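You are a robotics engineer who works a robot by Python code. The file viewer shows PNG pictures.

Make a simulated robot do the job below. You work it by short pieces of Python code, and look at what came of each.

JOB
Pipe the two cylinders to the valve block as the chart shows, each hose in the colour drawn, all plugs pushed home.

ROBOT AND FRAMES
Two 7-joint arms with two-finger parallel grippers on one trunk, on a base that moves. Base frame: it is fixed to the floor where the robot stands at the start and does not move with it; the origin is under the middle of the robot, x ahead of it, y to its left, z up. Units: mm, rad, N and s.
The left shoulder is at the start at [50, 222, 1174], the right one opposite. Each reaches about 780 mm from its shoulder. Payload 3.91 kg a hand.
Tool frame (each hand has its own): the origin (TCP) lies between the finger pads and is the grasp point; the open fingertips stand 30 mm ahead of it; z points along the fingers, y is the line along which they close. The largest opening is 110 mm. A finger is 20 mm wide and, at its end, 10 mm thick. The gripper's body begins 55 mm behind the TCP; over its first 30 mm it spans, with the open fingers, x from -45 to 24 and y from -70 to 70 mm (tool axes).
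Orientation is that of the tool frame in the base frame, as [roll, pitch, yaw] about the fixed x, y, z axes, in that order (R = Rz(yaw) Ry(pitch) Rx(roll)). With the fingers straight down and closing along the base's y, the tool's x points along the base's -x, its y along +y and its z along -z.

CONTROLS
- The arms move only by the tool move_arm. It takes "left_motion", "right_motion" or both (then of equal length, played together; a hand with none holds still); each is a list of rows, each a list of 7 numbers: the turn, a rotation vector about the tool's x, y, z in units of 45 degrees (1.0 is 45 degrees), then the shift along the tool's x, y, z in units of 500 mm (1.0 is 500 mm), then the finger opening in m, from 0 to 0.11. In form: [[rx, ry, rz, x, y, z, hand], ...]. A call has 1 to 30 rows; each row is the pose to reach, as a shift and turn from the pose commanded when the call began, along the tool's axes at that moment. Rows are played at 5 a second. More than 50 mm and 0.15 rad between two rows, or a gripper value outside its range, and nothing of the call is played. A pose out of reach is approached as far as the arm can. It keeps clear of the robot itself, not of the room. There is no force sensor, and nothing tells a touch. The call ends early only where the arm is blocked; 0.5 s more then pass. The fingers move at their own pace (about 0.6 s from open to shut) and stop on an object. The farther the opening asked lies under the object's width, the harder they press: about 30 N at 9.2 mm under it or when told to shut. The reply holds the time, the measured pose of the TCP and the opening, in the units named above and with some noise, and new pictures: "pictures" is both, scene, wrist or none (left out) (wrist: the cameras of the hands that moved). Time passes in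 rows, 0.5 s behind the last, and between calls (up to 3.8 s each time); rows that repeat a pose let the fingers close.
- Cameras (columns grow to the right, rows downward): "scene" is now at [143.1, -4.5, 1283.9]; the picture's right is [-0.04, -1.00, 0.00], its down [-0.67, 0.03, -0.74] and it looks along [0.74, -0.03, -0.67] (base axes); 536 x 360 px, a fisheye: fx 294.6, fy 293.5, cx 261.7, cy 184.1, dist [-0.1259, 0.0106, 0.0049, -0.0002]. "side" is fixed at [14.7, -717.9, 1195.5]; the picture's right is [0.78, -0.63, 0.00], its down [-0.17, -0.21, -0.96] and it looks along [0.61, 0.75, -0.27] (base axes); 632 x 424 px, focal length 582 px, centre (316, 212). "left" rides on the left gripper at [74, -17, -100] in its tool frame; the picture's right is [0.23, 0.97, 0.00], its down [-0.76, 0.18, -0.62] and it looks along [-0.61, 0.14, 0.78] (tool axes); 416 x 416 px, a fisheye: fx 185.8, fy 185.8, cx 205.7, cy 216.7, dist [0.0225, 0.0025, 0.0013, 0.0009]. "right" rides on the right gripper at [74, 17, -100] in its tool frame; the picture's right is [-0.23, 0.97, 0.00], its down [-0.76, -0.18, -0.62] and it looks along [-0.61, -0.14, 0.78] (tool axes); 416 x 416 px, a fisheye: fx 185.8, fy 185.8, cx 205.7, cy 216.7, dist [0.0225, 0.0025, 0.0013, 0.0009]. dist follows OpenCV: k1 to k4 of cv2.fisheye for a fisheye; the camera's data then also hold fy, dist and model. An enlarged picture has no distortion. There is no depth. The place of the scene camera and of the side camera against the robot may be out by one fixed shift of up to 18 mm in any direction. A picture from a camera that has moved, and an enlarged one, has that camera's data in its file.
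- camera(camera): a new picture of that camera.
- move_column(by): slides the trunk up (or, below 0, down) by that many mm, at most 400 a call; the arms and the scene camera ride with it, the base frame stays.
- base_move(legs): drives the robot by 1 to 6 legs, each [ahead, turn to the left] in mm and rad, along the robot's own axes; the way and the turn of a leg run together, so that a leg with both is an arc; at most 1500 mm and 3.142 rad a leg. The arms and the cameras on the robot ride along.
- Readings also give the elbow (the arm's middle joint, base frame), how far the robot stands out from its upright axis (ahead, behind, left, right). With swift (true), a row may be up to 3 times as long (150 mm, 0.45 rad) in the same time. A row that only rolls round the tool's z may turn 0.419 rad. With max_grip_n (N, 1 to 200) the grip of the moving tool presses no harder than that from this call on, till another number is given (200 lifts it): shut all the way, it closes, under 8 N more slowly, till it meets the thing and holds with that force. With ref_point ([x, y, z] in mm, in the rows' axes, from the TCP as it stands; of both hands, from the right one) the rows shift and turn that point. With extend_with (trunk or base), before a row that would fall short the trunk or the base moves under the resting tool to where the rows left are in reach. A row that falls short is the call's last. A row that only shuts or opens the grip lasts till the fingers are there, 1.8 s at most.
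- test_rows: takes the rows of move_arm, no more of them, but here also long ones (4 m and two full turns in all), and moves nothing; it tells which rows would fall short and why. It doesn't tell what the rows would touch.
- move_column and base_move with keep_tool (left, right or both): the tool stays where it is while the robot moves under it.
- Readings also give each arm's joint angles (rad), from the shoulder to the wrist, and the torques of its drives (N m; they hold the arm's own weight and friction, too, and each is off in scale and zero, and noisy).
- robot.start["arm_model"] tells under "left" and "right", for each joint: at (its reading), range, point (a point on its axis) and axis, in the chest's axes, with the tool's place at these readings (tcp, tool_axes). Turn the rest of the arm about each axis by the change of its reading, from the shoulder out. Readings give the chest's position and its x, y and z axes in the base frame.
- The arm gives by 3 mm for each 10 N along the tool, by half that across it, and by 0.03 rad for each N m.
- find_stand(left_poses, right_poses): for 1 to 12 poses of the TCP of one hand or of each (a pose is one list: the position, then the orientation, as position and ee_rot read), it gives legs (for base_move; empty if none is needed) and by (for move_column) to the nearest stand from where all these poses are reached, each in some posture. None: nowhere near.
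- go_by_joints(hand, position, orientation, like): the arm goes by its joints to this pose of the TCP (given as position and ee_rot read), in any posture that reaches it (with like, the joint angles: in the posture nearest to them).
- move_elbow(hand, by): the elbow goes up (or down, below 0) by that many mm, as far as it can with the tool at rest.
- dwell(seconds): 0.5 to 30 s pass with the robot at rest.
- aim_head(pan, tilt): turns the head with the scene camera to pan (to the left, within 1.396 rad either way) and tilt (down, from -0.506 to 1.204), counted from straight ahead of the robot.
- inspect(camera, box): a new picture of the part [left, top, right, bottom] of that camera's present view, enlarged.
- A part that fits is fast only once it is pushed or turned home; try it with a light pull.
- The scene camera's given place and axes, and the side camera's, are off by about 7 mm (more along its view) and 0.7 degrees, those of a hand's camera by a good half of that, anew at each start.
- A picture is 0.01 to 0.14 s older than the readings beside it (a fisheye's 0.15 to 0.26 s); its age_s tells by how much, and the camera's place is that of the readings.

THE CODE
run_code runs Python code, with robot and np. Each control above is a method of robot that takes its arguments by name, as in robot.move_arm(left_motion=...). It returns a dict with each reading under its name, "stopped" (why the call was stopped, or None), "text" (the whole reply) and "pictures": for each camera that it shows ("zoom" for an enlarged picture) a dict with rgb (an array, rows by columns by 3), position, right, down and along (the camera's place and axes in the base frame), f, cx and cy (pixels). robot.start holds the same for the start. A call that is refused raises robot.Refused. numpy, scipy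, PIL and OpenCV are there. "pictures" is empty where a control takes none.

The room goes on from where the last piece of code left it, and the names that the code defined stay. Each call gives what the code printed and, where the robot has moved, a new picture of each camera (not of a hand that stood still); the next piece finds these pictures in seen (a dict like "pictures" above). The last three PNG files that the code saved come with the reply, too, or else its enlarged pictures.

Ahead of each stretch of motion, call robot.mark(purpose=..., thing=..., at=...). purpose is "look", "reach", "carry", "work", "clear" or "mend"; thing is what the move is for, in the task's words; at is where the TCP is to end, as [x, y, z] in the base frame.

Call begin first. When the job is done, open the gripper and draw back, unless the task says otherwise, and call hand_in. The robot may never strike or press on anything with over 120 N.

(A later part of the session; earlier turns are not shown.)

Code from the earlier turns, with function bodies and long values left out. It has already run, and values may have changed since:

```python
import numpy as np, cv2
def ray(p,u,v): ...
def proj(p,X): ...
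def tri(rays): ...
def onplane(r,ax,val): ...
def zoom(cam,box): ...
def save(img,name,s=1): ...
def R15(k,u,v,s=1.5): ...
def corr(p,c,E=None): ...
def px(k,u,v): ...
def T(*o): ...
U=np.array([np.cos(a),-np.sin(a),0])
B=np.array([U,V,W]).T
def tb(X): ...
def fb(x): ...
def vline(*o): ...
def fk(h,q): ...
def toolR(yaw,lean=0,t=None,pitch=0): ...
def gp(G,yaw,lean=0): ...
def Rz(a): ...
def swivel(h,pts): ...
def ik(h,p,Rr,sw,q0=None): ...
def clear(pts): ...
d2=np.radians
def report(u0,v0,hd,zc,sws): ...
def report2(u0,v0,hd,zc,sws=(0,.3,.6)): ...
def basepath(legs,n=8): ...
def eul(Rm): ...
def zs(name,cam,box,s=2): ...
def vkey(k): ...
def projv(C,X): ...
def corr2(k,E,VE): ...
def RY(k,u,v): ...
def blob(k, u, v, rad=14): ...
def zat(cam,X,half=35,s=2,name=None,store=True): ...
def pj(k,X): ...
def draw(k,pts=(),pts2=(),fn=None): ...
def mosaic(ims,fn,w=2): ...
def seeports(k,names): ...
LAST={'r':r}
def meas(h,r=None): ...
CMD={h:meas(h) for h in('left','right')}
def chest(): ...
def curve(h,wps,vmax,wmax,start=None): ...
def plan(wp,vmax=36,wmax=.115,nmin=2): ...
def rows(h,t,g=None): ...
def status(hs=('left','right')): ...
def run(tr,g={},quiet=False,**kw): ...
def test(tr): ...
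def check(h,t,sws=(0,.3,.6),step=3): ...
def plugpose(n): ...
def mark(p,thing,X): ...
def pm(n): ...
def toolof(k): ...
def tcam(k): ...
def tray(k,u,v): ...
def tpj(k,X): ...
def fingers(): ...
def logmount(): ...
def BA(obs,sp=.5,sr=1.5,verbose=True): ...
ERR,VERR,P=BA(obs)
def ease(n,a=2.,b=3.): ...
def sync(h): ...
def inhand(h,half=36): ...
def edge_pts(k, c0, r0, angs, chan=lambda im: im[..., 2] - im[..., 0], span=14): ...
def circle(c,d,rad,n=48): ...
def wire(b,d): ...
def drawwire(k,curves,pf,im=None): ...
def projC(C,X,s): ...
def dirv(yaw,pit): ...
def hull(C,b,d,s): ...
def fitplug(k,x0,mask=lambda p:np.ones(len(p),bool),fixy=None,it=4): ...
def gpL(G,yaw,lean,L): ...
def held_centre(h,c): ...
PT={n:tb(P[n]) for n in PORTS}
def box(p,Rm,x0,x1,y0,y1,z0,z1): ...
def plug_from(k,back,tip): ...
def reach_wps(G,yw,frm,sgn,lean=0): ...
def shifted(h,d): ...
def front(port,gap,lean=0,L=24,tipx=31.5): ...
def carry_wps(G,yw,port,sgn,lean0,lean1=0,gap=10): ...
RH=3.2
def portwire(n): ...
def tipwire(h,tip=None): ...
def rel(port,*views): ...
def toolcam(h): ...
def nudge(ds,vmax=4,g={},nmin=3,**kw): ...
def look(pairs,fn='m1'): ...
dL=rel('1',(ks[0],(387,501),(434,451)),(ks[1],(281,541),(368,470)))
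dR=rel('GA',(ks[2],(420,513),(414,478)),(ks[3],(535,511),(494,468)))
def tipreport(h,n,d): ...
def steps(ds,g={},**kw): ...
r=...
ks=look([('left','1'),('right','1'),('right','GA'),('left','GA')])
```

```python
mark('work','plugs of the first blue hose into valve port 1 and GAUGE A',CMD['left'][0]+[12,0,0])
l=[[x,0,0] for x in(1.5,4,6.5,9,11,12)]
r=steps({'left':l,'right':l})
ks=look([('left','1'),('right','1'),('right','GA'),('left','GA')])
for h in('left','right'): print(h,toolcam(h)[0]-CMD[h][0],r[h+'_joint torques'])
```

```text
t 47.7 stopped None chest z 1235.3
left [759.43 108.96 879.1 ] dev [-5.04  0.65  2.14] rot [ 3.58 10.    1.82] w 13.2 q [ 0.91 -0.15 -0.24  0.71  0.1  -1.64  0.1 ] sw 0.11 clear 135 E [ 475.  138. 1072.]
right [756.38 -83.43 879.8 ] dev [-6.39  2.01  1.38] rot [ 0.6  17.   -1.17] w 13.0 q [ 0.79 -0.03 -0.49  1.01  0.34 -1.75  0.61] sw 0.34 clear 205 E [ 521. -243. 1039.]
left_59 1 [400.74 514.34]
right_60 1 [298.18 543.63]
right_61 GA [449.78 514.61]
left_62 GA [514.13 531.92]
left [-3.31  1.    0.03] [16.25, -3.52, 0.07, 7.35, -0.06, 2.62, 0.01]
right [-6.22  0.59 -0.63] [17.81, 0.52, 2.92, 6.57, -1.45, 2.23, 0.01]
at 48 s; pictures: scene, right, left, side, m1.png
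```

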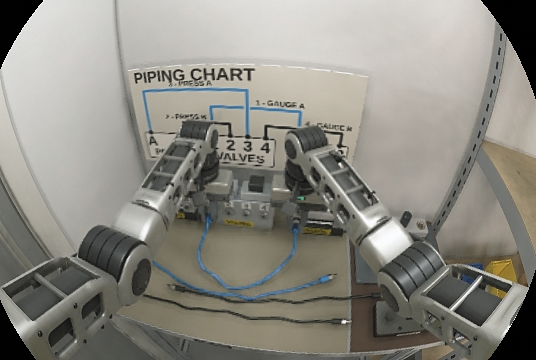

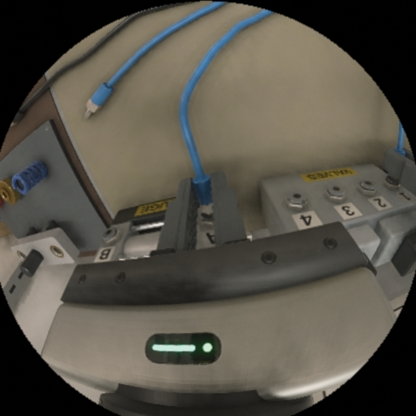

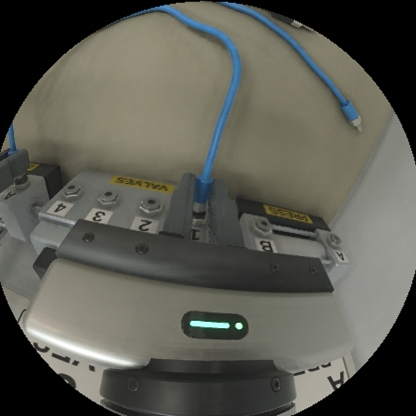

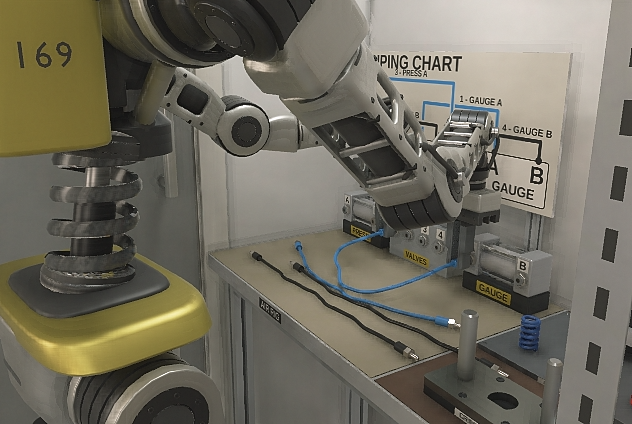

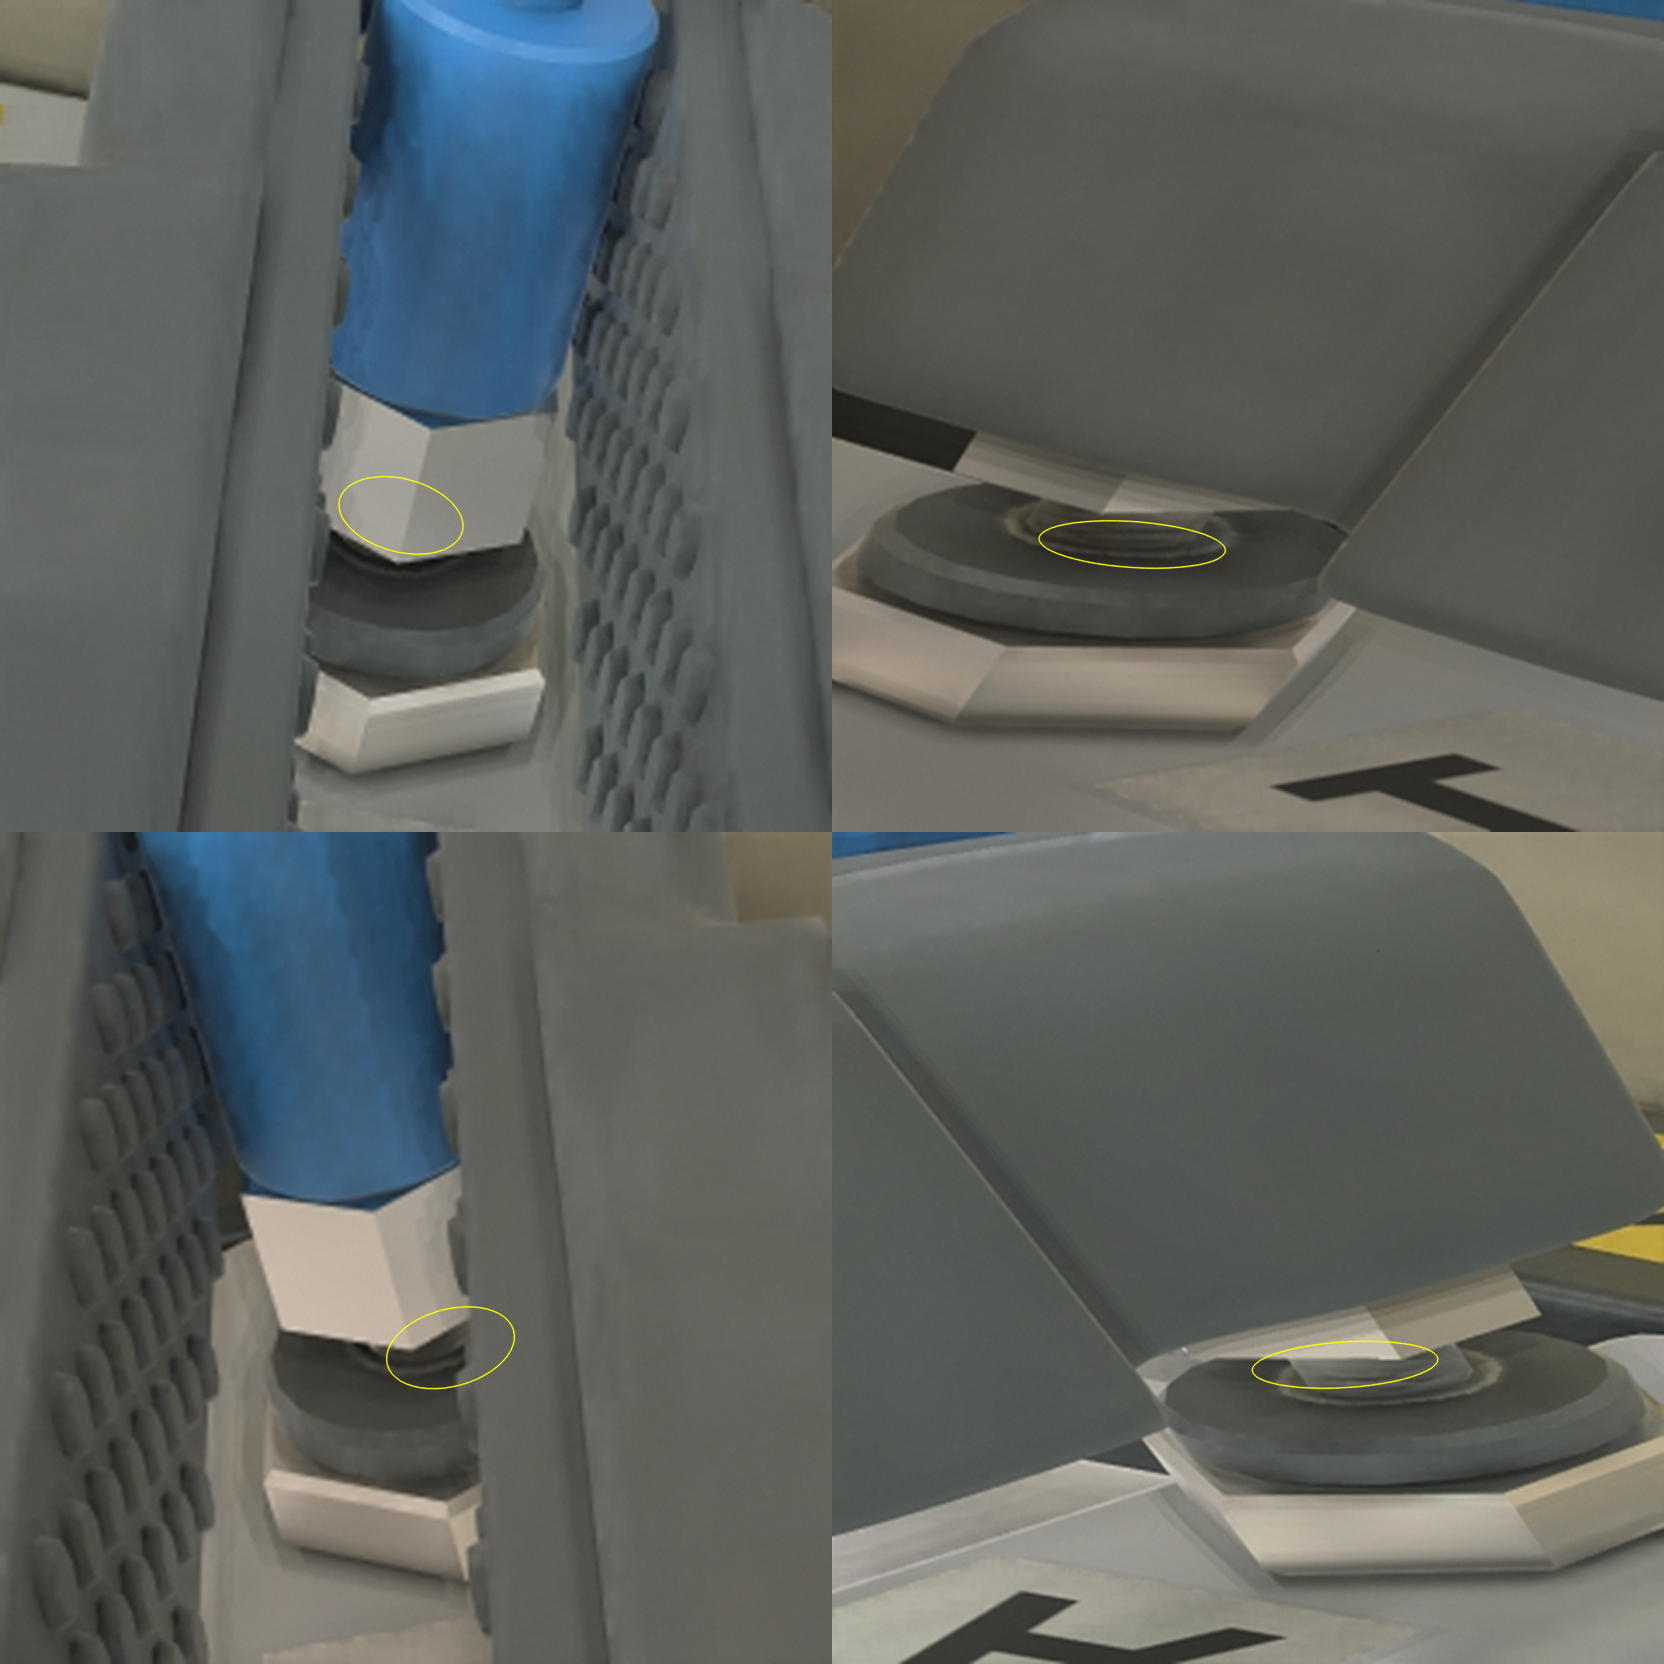

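```python
def force(h,t0,r=None):
    r=r or LAST['r'];q=np.array(r[h+'_joint angles']);p,Rm,pts,ax=fk(h,q);c,Rc=chest();g=p+24*Rm[:,2]
    J=np.array([np.cross(ax[i],g-pts[i])/1000 for i in range(7)]);w=np.array([1,1,1,1,3,3,0.])
    F=np.linalg.lstsq(J*w[:,None],(np.array(r[h+'_joint torques'])-np.array(t0))*w,rcond=None)[0];return Rc@F
T0={'left':[14.35,-4.16,-0.02,6.25,0.19,1.11,-0.03],'right':[14.1,-0.63,2.06,4.66,-0.28,0.36,-0.03]}
print([force(h,T0[h]) for h in T0])
l=[[x,0,0] for x in(1.5,3.5,5.5,6.7,7)]
mark('work','plugs of the first blue hose into valve port 1 and GAUGE A',CMD['left'][0]+[7,0,0])
r=steps({'left':l,'right':l})
ks=look([('left','1'),('right','1'),('right','GA'),('left','GA')])
for h in('left','right'): print(h,toolcam(h)[0]-CMD[h][0],r[h+'_joint torques'],force(h,T0[h]))
```

```text
[array([ 7.14,  0.72, -1.58]), array([10.03,  0.94,  0.53])]
t 48.9 stopped None chest z 1235.3
left [762.13 109.2  877.8 ] dev [-9.35  0.89  0.84] rot [ 3.56 25.01  2.79] w 13.2 q [ 0.95 -0.16 -0.24  0.62  0.1  -1.61  0.1 ] sw 0.11 clear 136 E [ 482.  135. 1082.]
right [760.21 -85.07 878.5 ] dev [-9.56  0.38  0.08] rot [ 1.57 19.    2.82] w 13.0 q [ 0.81 -0.03 -0.48  0.96  0.34 -1.74  0.59] sw 0.34 clear 206 E [ 524. -241. 1046.]
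left_63 1 [391.65 516.12]
right_64 1 [292.85 530.76]
right_65 GA [434.94 521.67]
left_66 GA [515.45 531.58]
left [-8.48 -0.05  1.63] [19.05, -3.97, 0.35, 9.67, -0.13, 5.11, 0.0] [18.69 -0.06 -4.1 ]
right [-9.1   1.26 -0.79] [21.29, 1.79, 3.37, 6.16, -2.15, 2.85, 0.0] [14.52 -0.41  2.9 ]
at 49 s; pictures: scene, right, side, m1.png
```

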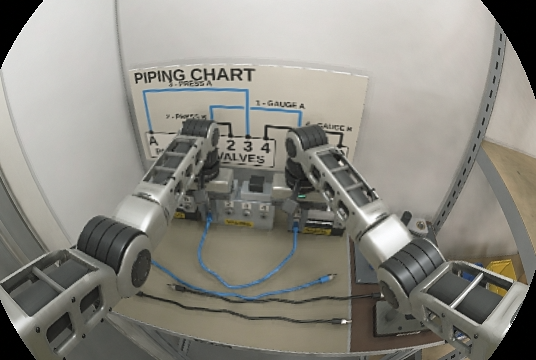

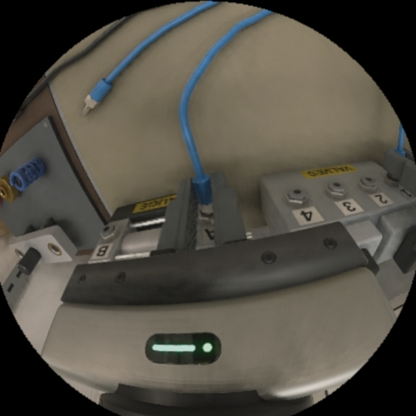

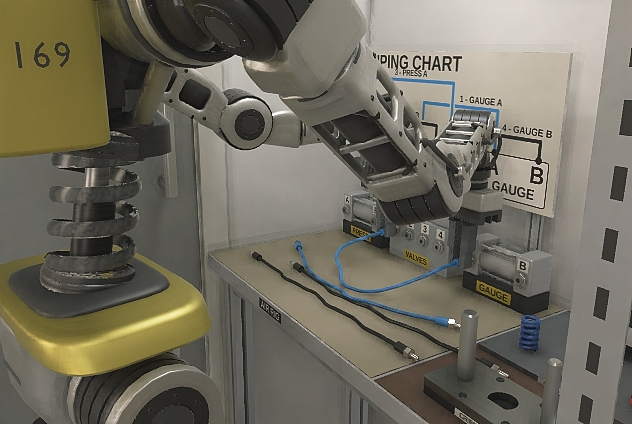

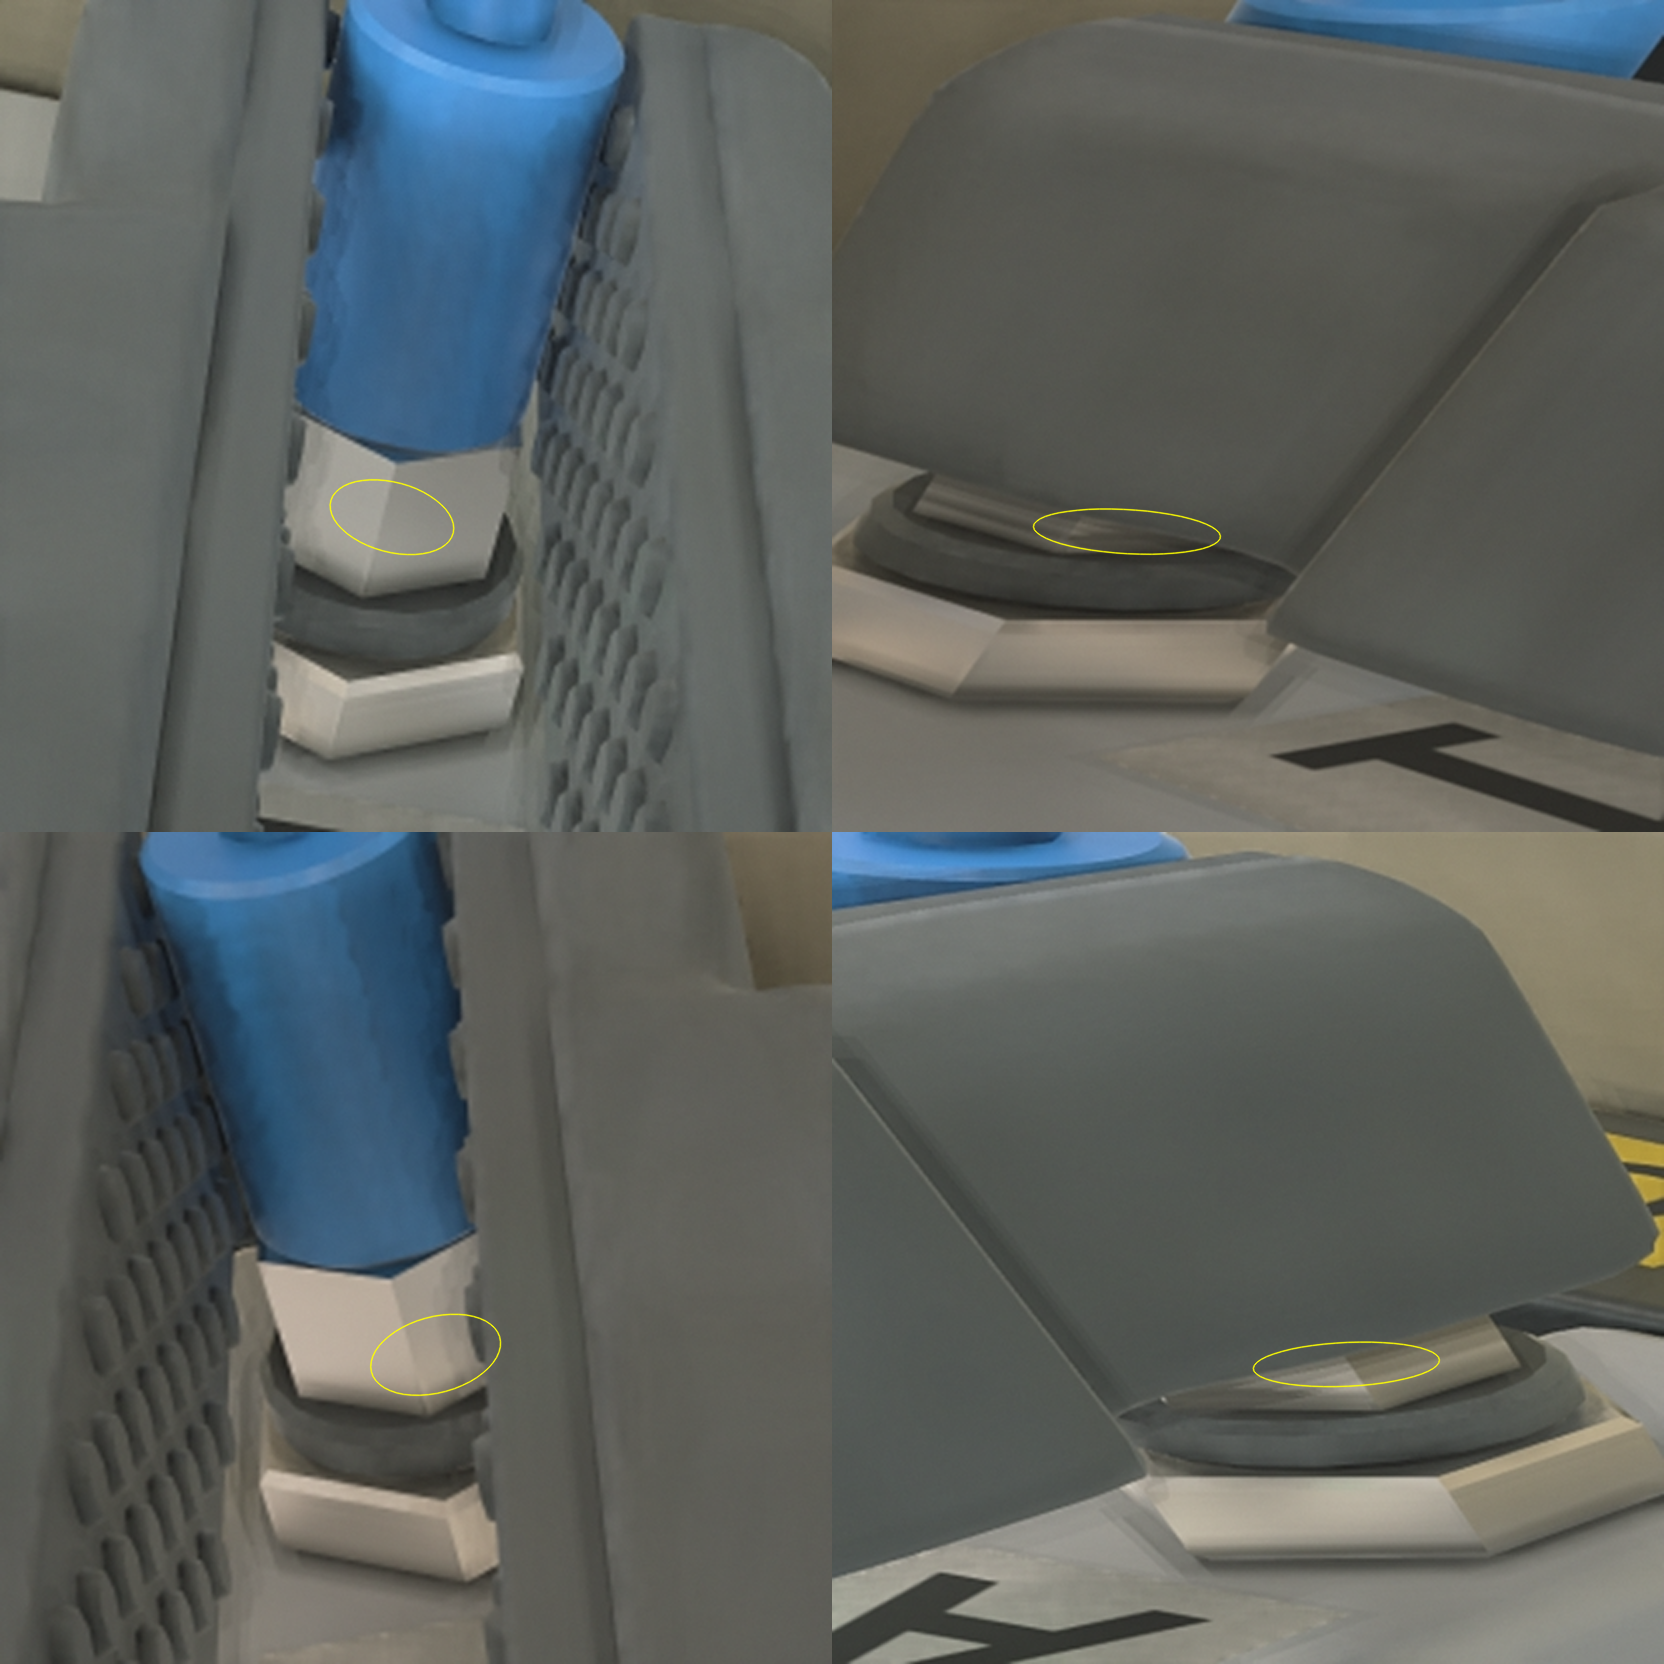

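```python
l=[[-x,0,0] for x in(3,7,10,12,13,13.2)]
mark('work','light pull on the plugs of the first blue hose',CMD['left'][0]+[-13,0,0])
r=steps({'left':l,'right':l})
ks=look([('left','1'),('right','1'),('right','GA'),('left','GA')])
for h in('left','right'): print(h,toolcam(h)[0]-CMD[h][0],r[h+'_joint torques'],force(h,T0[h]))
```

```text
t 50.4 stopped None chest z 1235.9
left [760.38 108.68 877.1 ] dev [2.1  0.36 0.14] rot [  1.61 -10.     2.84] w 13.1 q [ 0.88 -0.14 -0.25  0.78  0.1  -1.65  0.1 ] sw 0.11 clear 134 E [ 468.  137. 1064.]
right [760.16 -84.67 878.  ] dev [ 3.59  0.77 -0.42] rot [ 6.59 -7.   -0.14] w 13.0 q [ 0.77 -0.02 -0.49  1.05  0.33 -1.75  0.61] sw 0.34 clear 204 E [ 517. -242. 1036.]
left_67 1 [386.93 518.46]
right_68 1 [316.1  539.09]
right_69 GA [436.13 522.79]
left_70 GA [542.85 531.51]
left [ 3.53  1.04 -0.57] [11.64, -3.19, -0.46, 5.17, 0.33, -1.26, 0.07] [-11.08   0.96   2.97]
right [ 3.02  1.14 -0.77] [11.35, -1.22, 1.43, 4.61, 0.35, -1.69, 0.13] [-9.78 -2.8   2.92]
at 50 s; pictures: scene, side, m1.png
```

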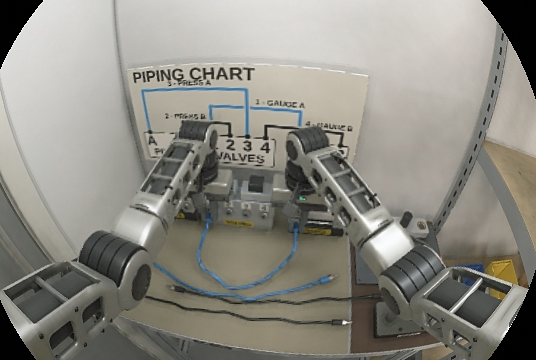

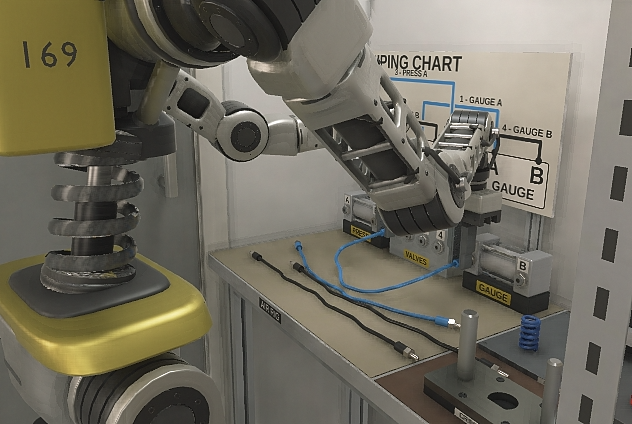

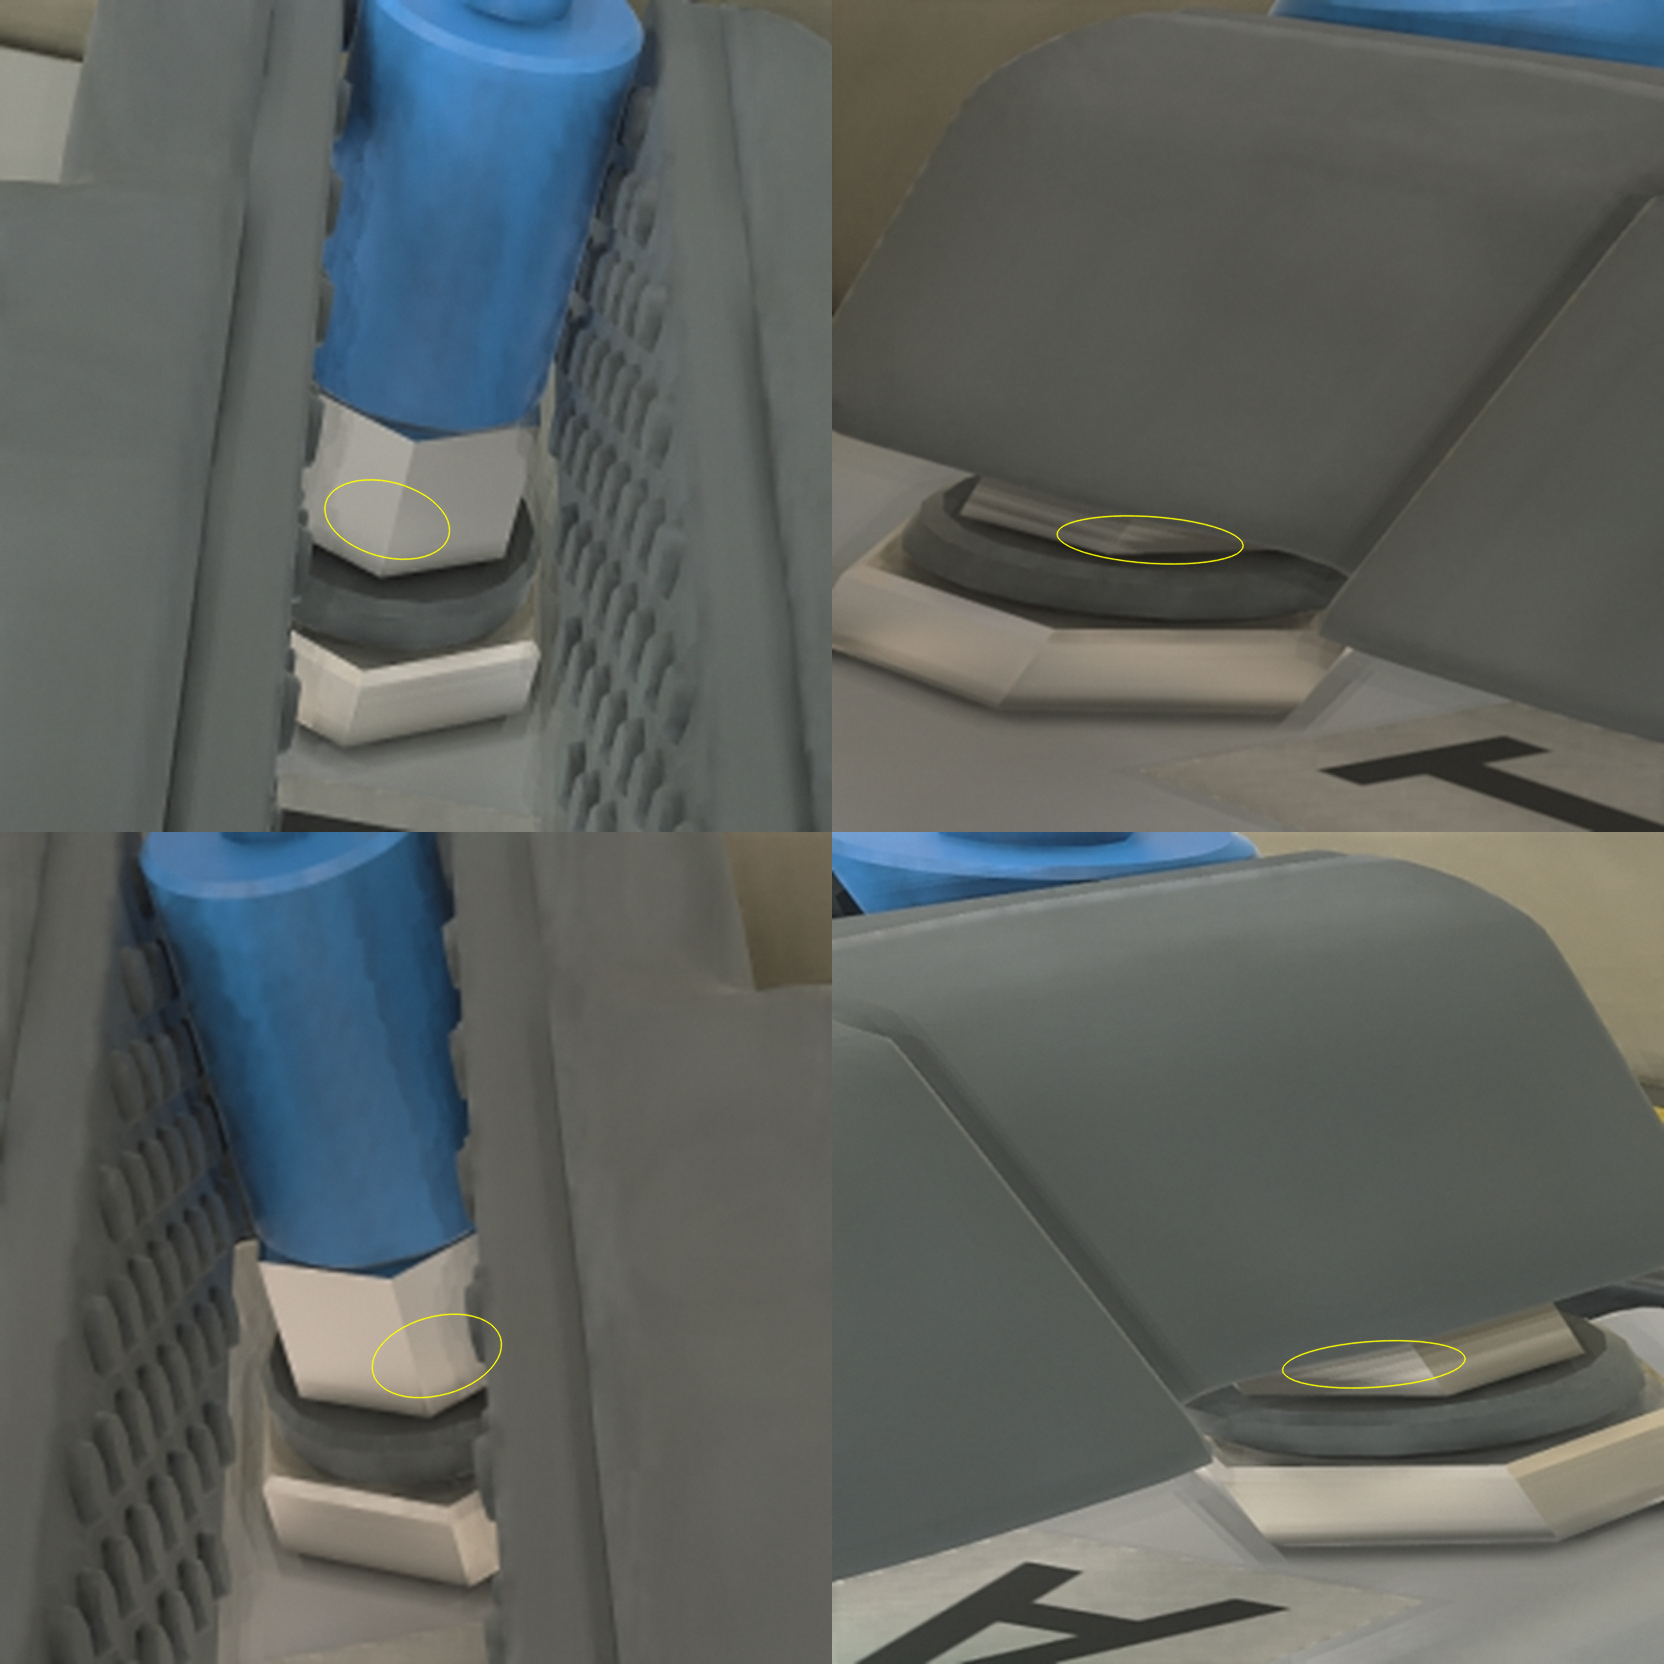

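```python
def topview(cams_=('scene',),u=(470,830),v=(330,-340),z=804,s=2.2,box=None):
    out=[]
    for cam in cams_:
        k=box if box else None
        p=corr(robot.camera(camera=cam)['pictures'][cam],cam) if k is None else corr2(k,ERR,VERR)
        uu,vv=np.meshgrid(np.arange(u[1],u[0],-1/s),np.arange(v[0],v[1],-1/s),indexing='ij');X=np.stack([uu,vv,np.full_like(uu,z)],-1)@B.T
        d=X-p['position'];x,y,zz=d@p['right'],d@p['down'],d@p['along']
        if p.get('model')=='fisheye':
            rr=np.hypot(x,y);th=np.arctan2(rr,zz);kk=p['dist'];td=th*(1+kk[0]*th**2+kk[1]*th**4+kk[2]*th**6+kk[3]*th**8);mx=p['cx']+p['f']*td*x/rr;my=p['cy']+p['fy']*td*y/rr
        else: mx=p['cx']+p['f']*x/zz;my=p['cy']+p['f']*y/zz
        im=cv2.remap(p['rgb'],mx.astype(np.float32),my.astype(np.float32),cv2.INTER_CUBIC).copy()
        for a_ in range(500,u[1],50): yy=int((u[1]-a_)*s);cv2.line(im,(0,yy),(12,yy),(255,255,0));cv2.putText(im,str(a_),(14,yy+4),0,.45,(255,255,0))
        for b_ in range(-300,v[0],50): xx=int((v[0]-b_)*s);cv2.line(im,(xx,0),(xx,12),(255,255,0));cv2.putText(im,str(b_),(xx-14,26),0,.45,(255,255,0))
        out.append(im)
    return out
kS=zat('scene',fb([620,20,806]),118,1.5)
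kSi=zat('side',fb([620,20,806]),75,1.6)
mosaic(topview(box=kS)+topview(box=kSi),'m1',1);draw(kSi,fn='m2');
```

```text
at 50 s; pictures: m1.png, m2.png
```

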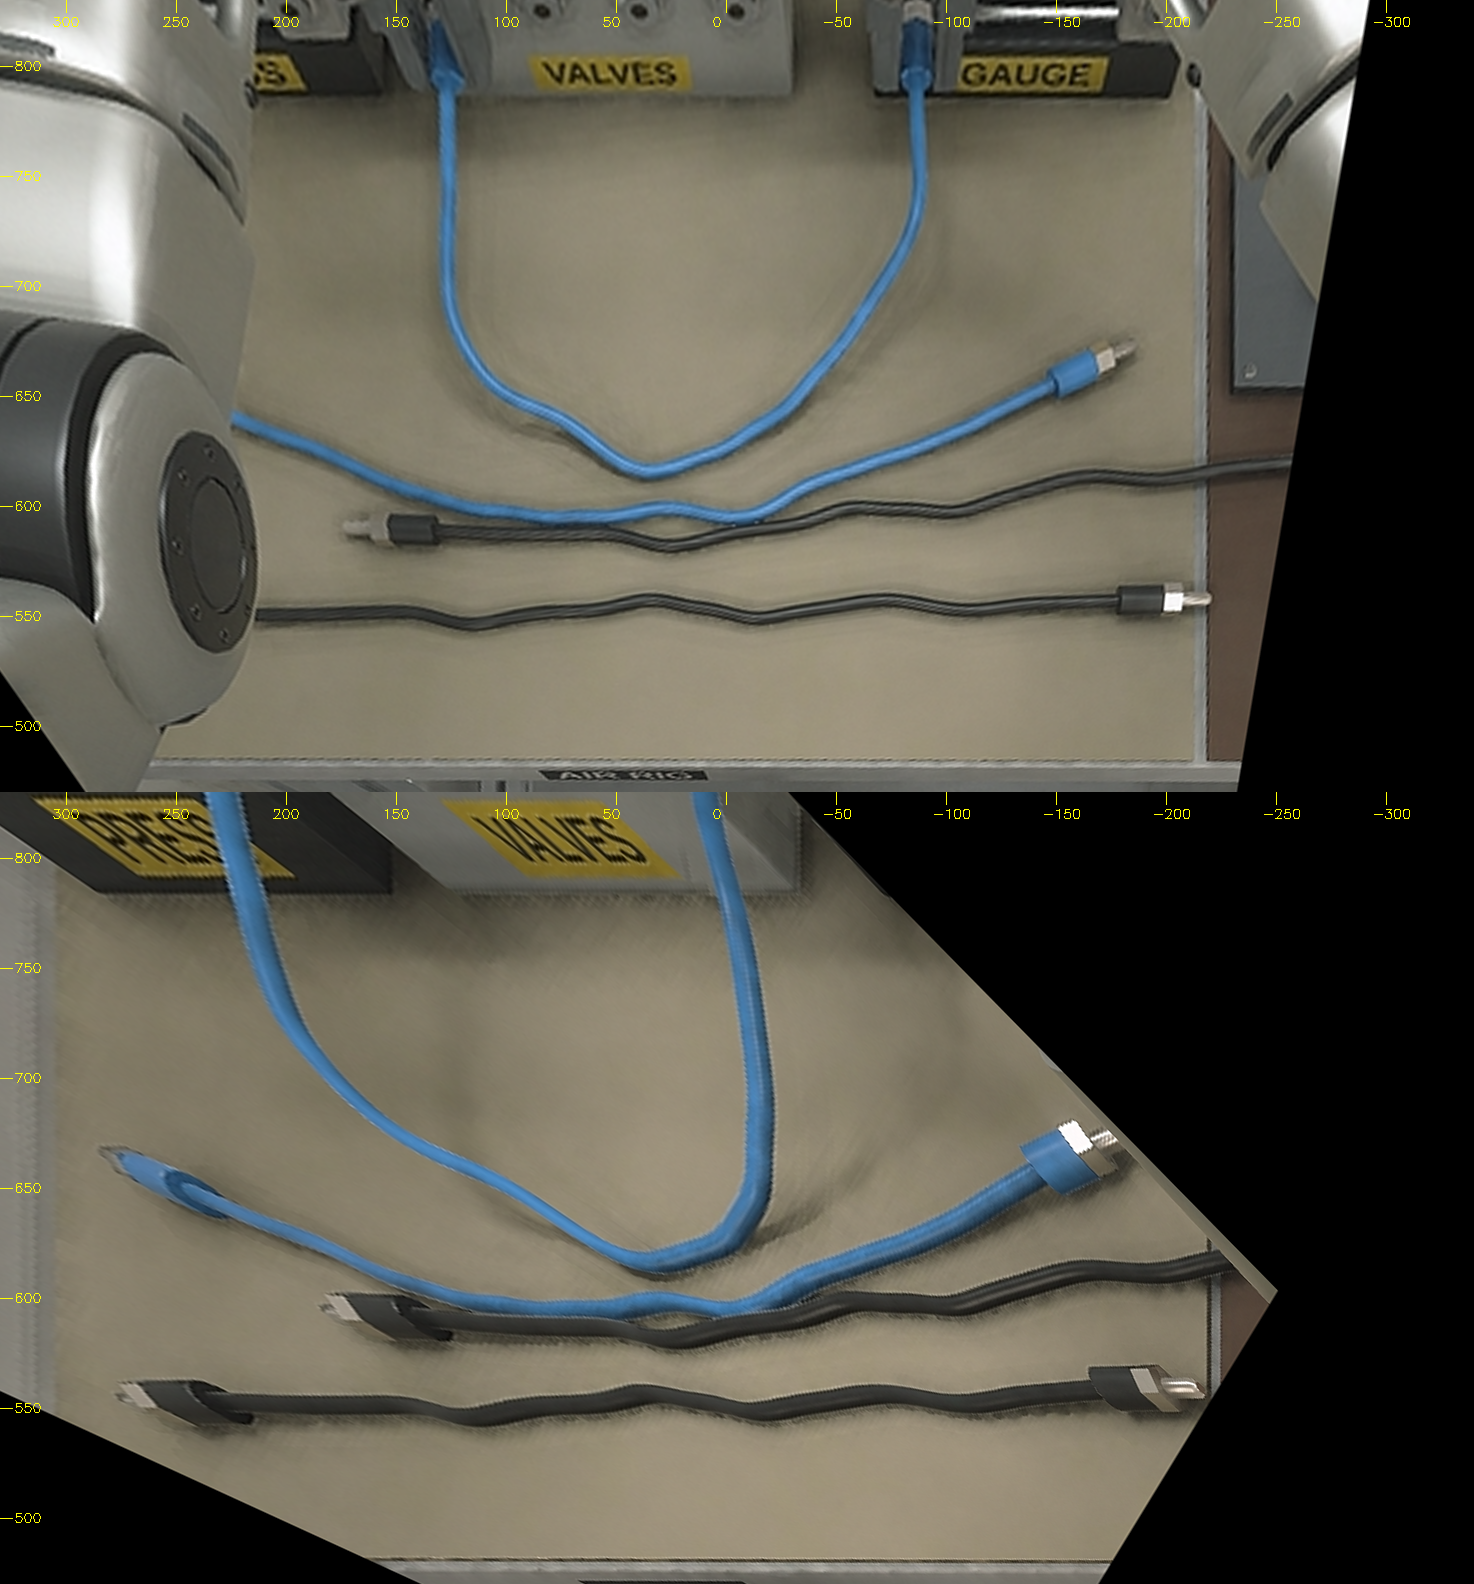

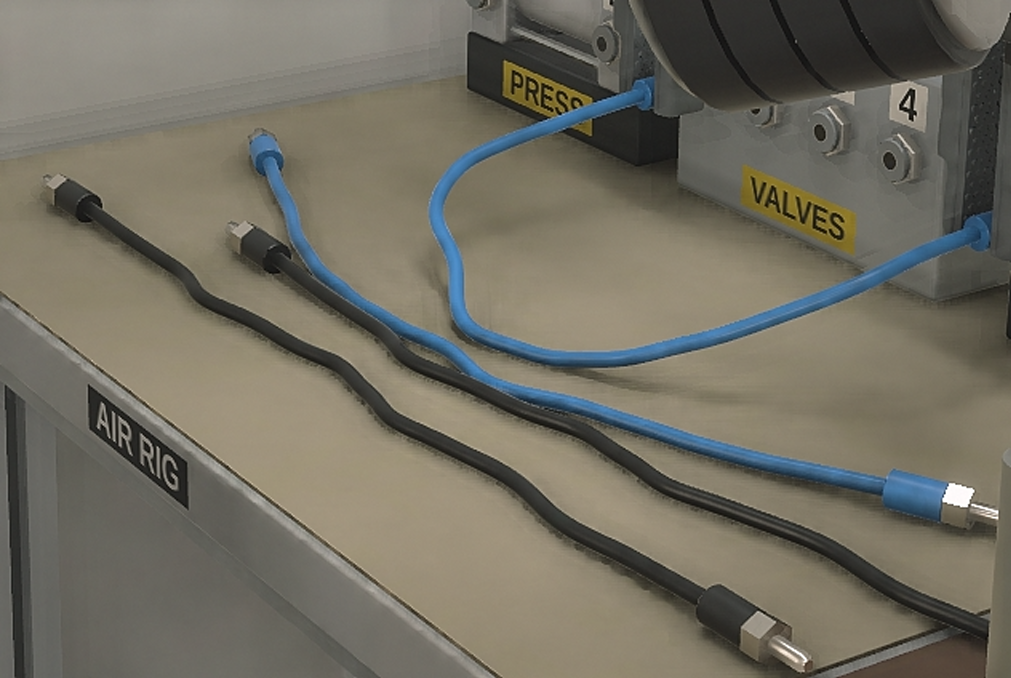

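```python
KP={'left':{'b2L':gp([652,250,806],d2(68)),'k1L':gp([591,142,806],d2(90)),'k2L':gp([549,232,806],d2(90)),'k1R*':gp([620,-180,806],d2(-90)),'PA':gp([770,275,855],0,d2(15)),'PB':gp([770,174,855],0),'2':gp([770,70,855],0),'4':gp([770,-10,855],0)},
'right':{'b2R':gp([659,-158,806],d2(-65)),'k2R':gp([556,-188,806],d2(-90)),'k1R*':gp([620,-200,806],d2(-90)),'2':gp([770,70,855],0),'3':gp([770,30,855],0),'GB':gp([770,-185,855],0)}}
c,Rc=chest();hd=np.arctan2(Rc[1,0],Rc[0,0]);print(c,hd)
for df,zc in[(0,1236),(0,1130),(40,1236),(70,1236)]: report2(c[0]+df*np.cos(hd),c[1]+df*np.sin(hd),hd,zc)
ks=[zat('left',fb([655,255,806]),22),zat('right',fb([662,-165,806]),26)]
mosaic([draw(k,fn='') for k in ks],'m1');print(ks)
```

```text
[ 217.96  -85.91 1235.9 ] 0.17224567004845387
--- 217.9593485389165 -85.90822070379024 0.17224567004845387 1236
left  b2L:0.22/63 0.25/43 0.32/6  k1L:0.12/129 0.15/87 0.24/44  k2L:0.10/75 0.13/47 0.22/17  k1R*:-0.14/171 -0.06/171 0.00/171  PA:0.38/93 0.46/88 0.50/75  PB:0.31/119 0.40/102 0.46/86  2:0.15/152 0.23/139 0.31/127  4:-0.01/171 0.03/171 0.06/169 
right  b2R:0.14/210 0.17/168 0.25/124  k2R:0.08/211 0.11/143 0.20/78  k1R*:0.10/207 0.13/143 0.22/88  2:X X X  3:X X X  GB:0.16/204 0.19/187 0.26/159 
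--- 217.9593485389165 -85.90822070379024 0.17224567004845387 1130
left  b2L:-0.10/63 -0.06/38 0.04/-6  k1L:-0.23/133 -0.18/85 -0.06/33  k2L:-0.27/77 -0.22/38 -0.09/2  k1R*:-0.18/171 -0.07/171 0.02/171  PA:0.18/93 0.17/80 0.19/59  PB:0.09/119 0.12/95 0.17/73  2:0.11/152 0.13/132 0.19/114  4:0.00/171 0.09/161 0.18/149 
right  b2R:-0.20/210 -0.16/176 -0.04/127  k2R:-0.32/211 -0.27/140 -0.13/80  k1R*:-0.27/207 -0.22/147 -0.10/89  2:X X X  3:-0.00/212 0.08/212 0.15/212  GB:-0.12/204 -0.09/187 0.00/158 
--- 257.36744271200376 -79.05241195171101 0.17224567004845387 1236
left  b2L:0.16/63 0.19/38 0.27/-3  k1L:0.09/125 0.12/79 0.21/31  k2L:0.08/77 0.11/47 0.20/14  k1R*:-0.09/165 -0.00/165 0.06/165  PA:0.31/93 0.30/75 0.32/52  PB:0.23/115 0.26/89 0.32/65  2:0.18/143 0.27/122 0.33/102  4:0.05/159 0.15/146 0.24/133 
right  b2R:0.10/202 0.13/159 0.22/112  k2R:0.09/201 0.12/129 0.21/63  k1R*:0.08/202 0.11/135 0.20/79  2:-0.06/202 -0.00/202 0.04/202  3:0.04/202 0.14/202 0.23/202  GB:0.07/202 0.10/184 0.19/152 
--- 286.9235133418192 -73.91055538765157 0.17224567004845387 1236
left  b2L:0.13/63 0.16/35 0.24/-5  k1L:0.08/122 0.11/72 0.20/22  k2L:0.08/79 0.11/47 0.20/13  k1R*:-0.06/158 0.03/156 0.09/150  PA:0.23/93 0.21/71 0.23/45  PB:0.15/113 0.18/83 0.25/57  2:0.17/135 0.19/113 0.26/92  4:0.07/147 0.20/133 0.31/119 
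right  b2R:0.09/200 0.12/152 0.21/105  k2R:0.11/191 0.14/116 0.23/51  k1R*:0.08/198 0.11/128 0.20/72  2:-0.02/200 0.08/200 0.16/200  3:0.07/200 0.19/200 0.30/200  GB:0.02/200 0.05/183 0.15/150 
['left_73', 'right_74']
at 50 s; pictures: m1.png
```

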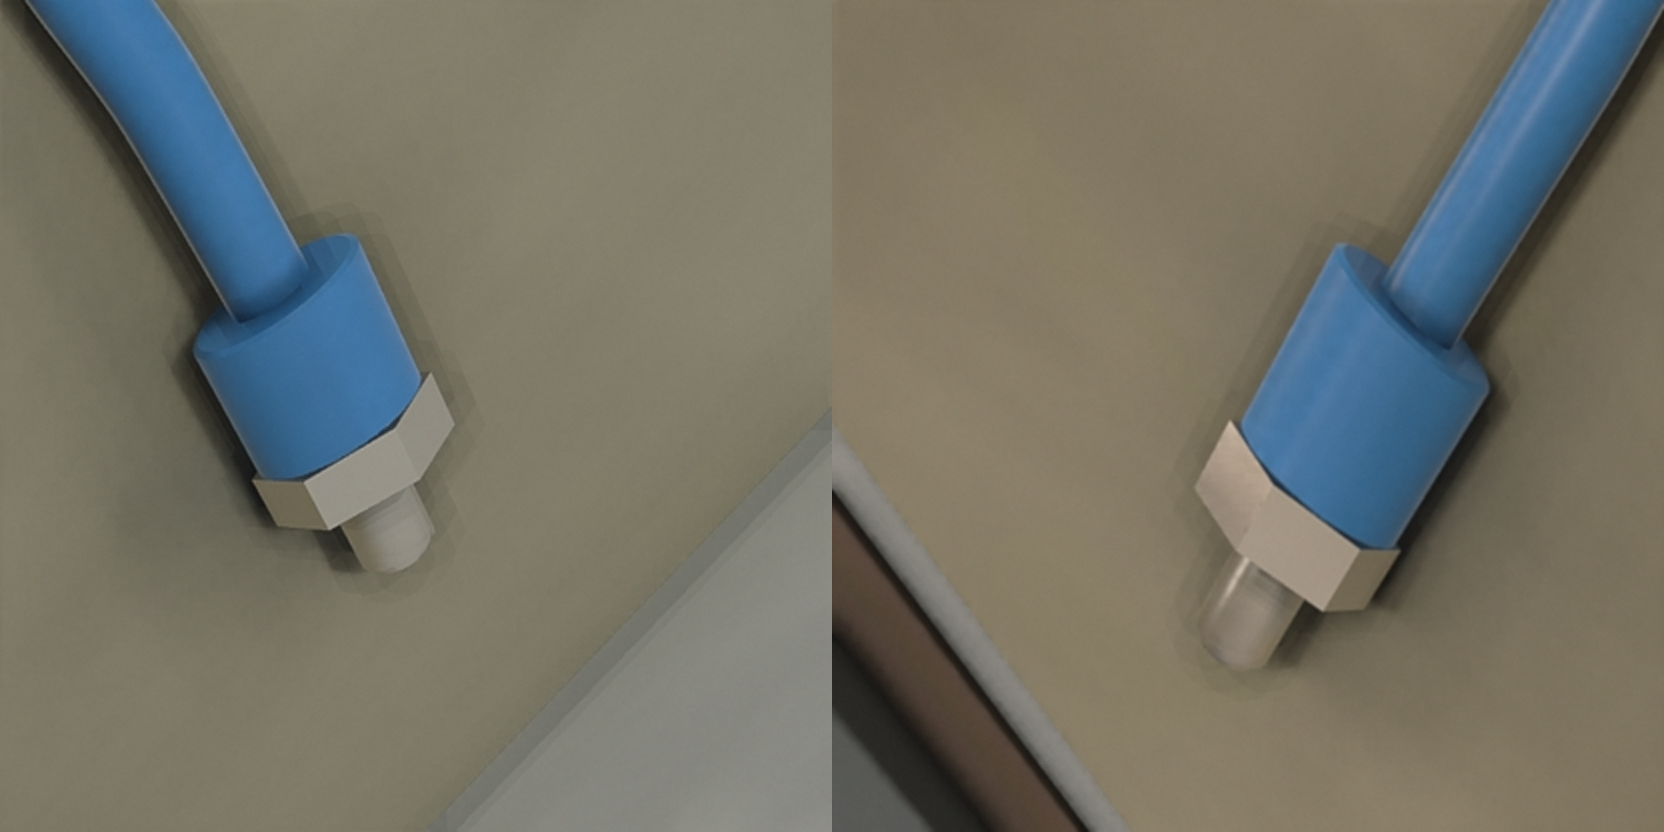

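```python
def clear(pts):
    L=np.vstack([np.linspace(pts[1],pts[3],12),np.linspace(pts[3],pts[5],12)])
    hd=np.min(np.sqrt((L[:,0]-411)**2+(L[:,1]-290)**2+np.maximum(0,np.maximum(930-L[:,2],L[:,2]-1270))**2))-13
    fr=np.min(np.hypot(np.maximum(0,np.abs(L[:,0]-505)-32),np.maximum(0,319-L[:,1])))
    po=np.min(np.hypot(np.maximum(0,np.abs(L[:,0]-440)-25),np.maximum(0,L[:,1]+483)))
    return min(hd,fr,335-L[:,1].max(),po)
GL,yL=plug_from('left_73',(277,293),(392,553));GRp,yR=plug_from('right_74',(580,320),(406,655))
print(GL,np.degrees(yL),GRp,np.degrees(yR))
c,Rc=chest();o,d=RY('SI',424,640);o,d=Rc.T@(tb(o)-c),Rc.T@tb(d)
print('pelvis corner if half-width 100/140:',onplane((o,d),1,-100),onplane((o,d),1,-140))
def release(hs,thing,back=3.):
    mark('clear',thing,CMD[hs[0]][0]+[back,0,0])
    return {h:[shifted(h,[back*.7,0,0]),shifted(h,[back,0,0])] for h in hs}
def leave(wp,thing,back=3.,w=.026,vmax=24,wmax=.12,dry=False):
    # open on the spot while easing off the pull, then go on along the waypoints
    old=dict(CMD);first={h:[shifted(h,[back*.7,0,0]),shifted(h,[back,0,0])] for h in wp}
    for h in wp: CMD[h]=first[h][-1]
    tr=plan({h:[shifted(h,[-3,0,14]),*wp[h]] for h in wp},vmax=vmax,wmax=wmax);CMD.update(old)
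    return {h:first[h]+tr[h] for h in wp}
wp={'left':[gp([738,122,880],d2(8),0,),gp([690,205,868],yL*.65,d2(-4)),gp(GL+[-3,0,30],yL,d2(-5))],'right':[gp([738,-92,880],d2(-8),0),gp([692,-140,866],yR*.65,d2(4)),gp(GRp+[-3,0,30],yR,d2(5))]}
tr=leave(wp,'first blue hose');check('left',tr['left'],(0,.3));check('right',tr['right'],(0,.3));test(tr)
```

```text
[642.98 232.14 806.6 ] [659.08 268.07 806.6 ] 39.37082772911127
[ 652.84 -148.2   806.6 ] [ 671.   -183.76  806.6 ] 39.926203123001486
[646.95 240.98 806.6 ] 65.86451262932896 [ 657.37 -157.07  806.6 ] -62.9527960671087
pelvis corner if half-width 100/140: [  64.67 -100.   -327.09] [  40.87 -140.   -304.7 ]
left sw 0  0.22/147 0.14/135 0.12/111 0.13/90 0.16/83
left sw 0.3  0.33/127 0.17/98 0.15/63 0.17/47 0.20/43
right sw 0  0.21/216 0.06/216 0.04/214 0.07/214 0.10/214
right sw 0.3  0.23/209 0.09/203 0.08/188 0.11/168 0.14/161
15 rows: every row is in reach
at 50 s; pictures: scene, side
```

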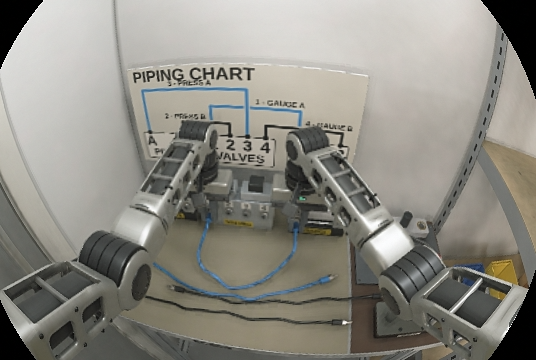

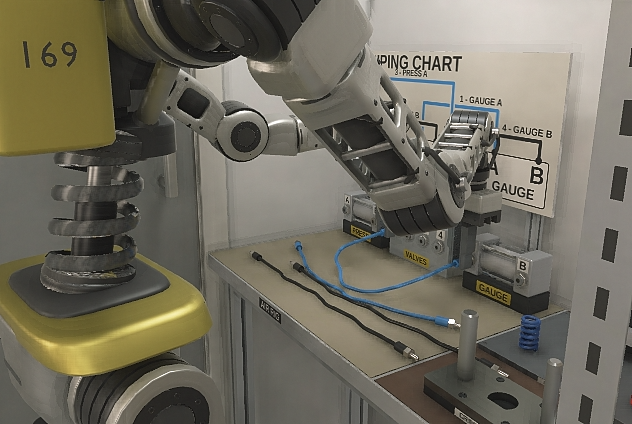

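```python
def letgo(hs,thing,back=3.,w=.025):
    mark('clear',thing,CMD[hs[0]][0]+[back,0,0])
    return run({h:[shifted(h,[back,0,0])] for h in hs},{h:w for h in hs})
r=letgo(['left','right'],'first blue hose')
tr=plan({h:[shifted(h,[-3,0,14]),*wp[h]] for h in wp},vmax=22,wmax=.12)
mark('reach','both plugs of the second blue hose',wp['left'][-1][0])
r=run(tr,{'left':.027,'right':.027})
```

```text
t 51.1 stopped None chest z 1236.4
left [759.91 108.42 877.2 ] dev [-1.37  0.1   0.24] rot [ 0.59 -1.    2.84] w 25.1 q [ 0.89 -0.14 -0.24  0.75  0.1  -1.64  0.1 ] sw 0.11 clear 141 E [ 468.  134. 1064.]
right [758.33 -85.3  876.8 ] dev [-1.24  0.14 -1.62] rot [5.59 0.   0.84] w 25.0 q [ 0.78 -0.02 -0.49  1.04  0.33 -1.75  0.61] sw 0.34 clear 207 E [ 517. -245. 1035.]
t 54.0 stopped None chest z 1236.2
left [641.   241.69 859.2 ] dev [-1.08 -0.13 -0.81] rot [-5.51 -0.09  4.47] w 27.0 q [ 0.41 -0.02  0.15  1.51 -0.02 -1.85  0.84] sw -0.09 clear 86 E [363. 162. 971.]
right [ 652.2  -158.05  859.6 ] dev [-0.35 -0.05 -0.41] rot [ 2.84 -1.16 -0.43] w 26.9 q [ 0.24 -0.   -0.24  1.76  0.07 -1.9   1.52] sw 0.06 clear 206 E [ 390. -275.  952.]
at 54 s; pictures: scene, right, left, side
```

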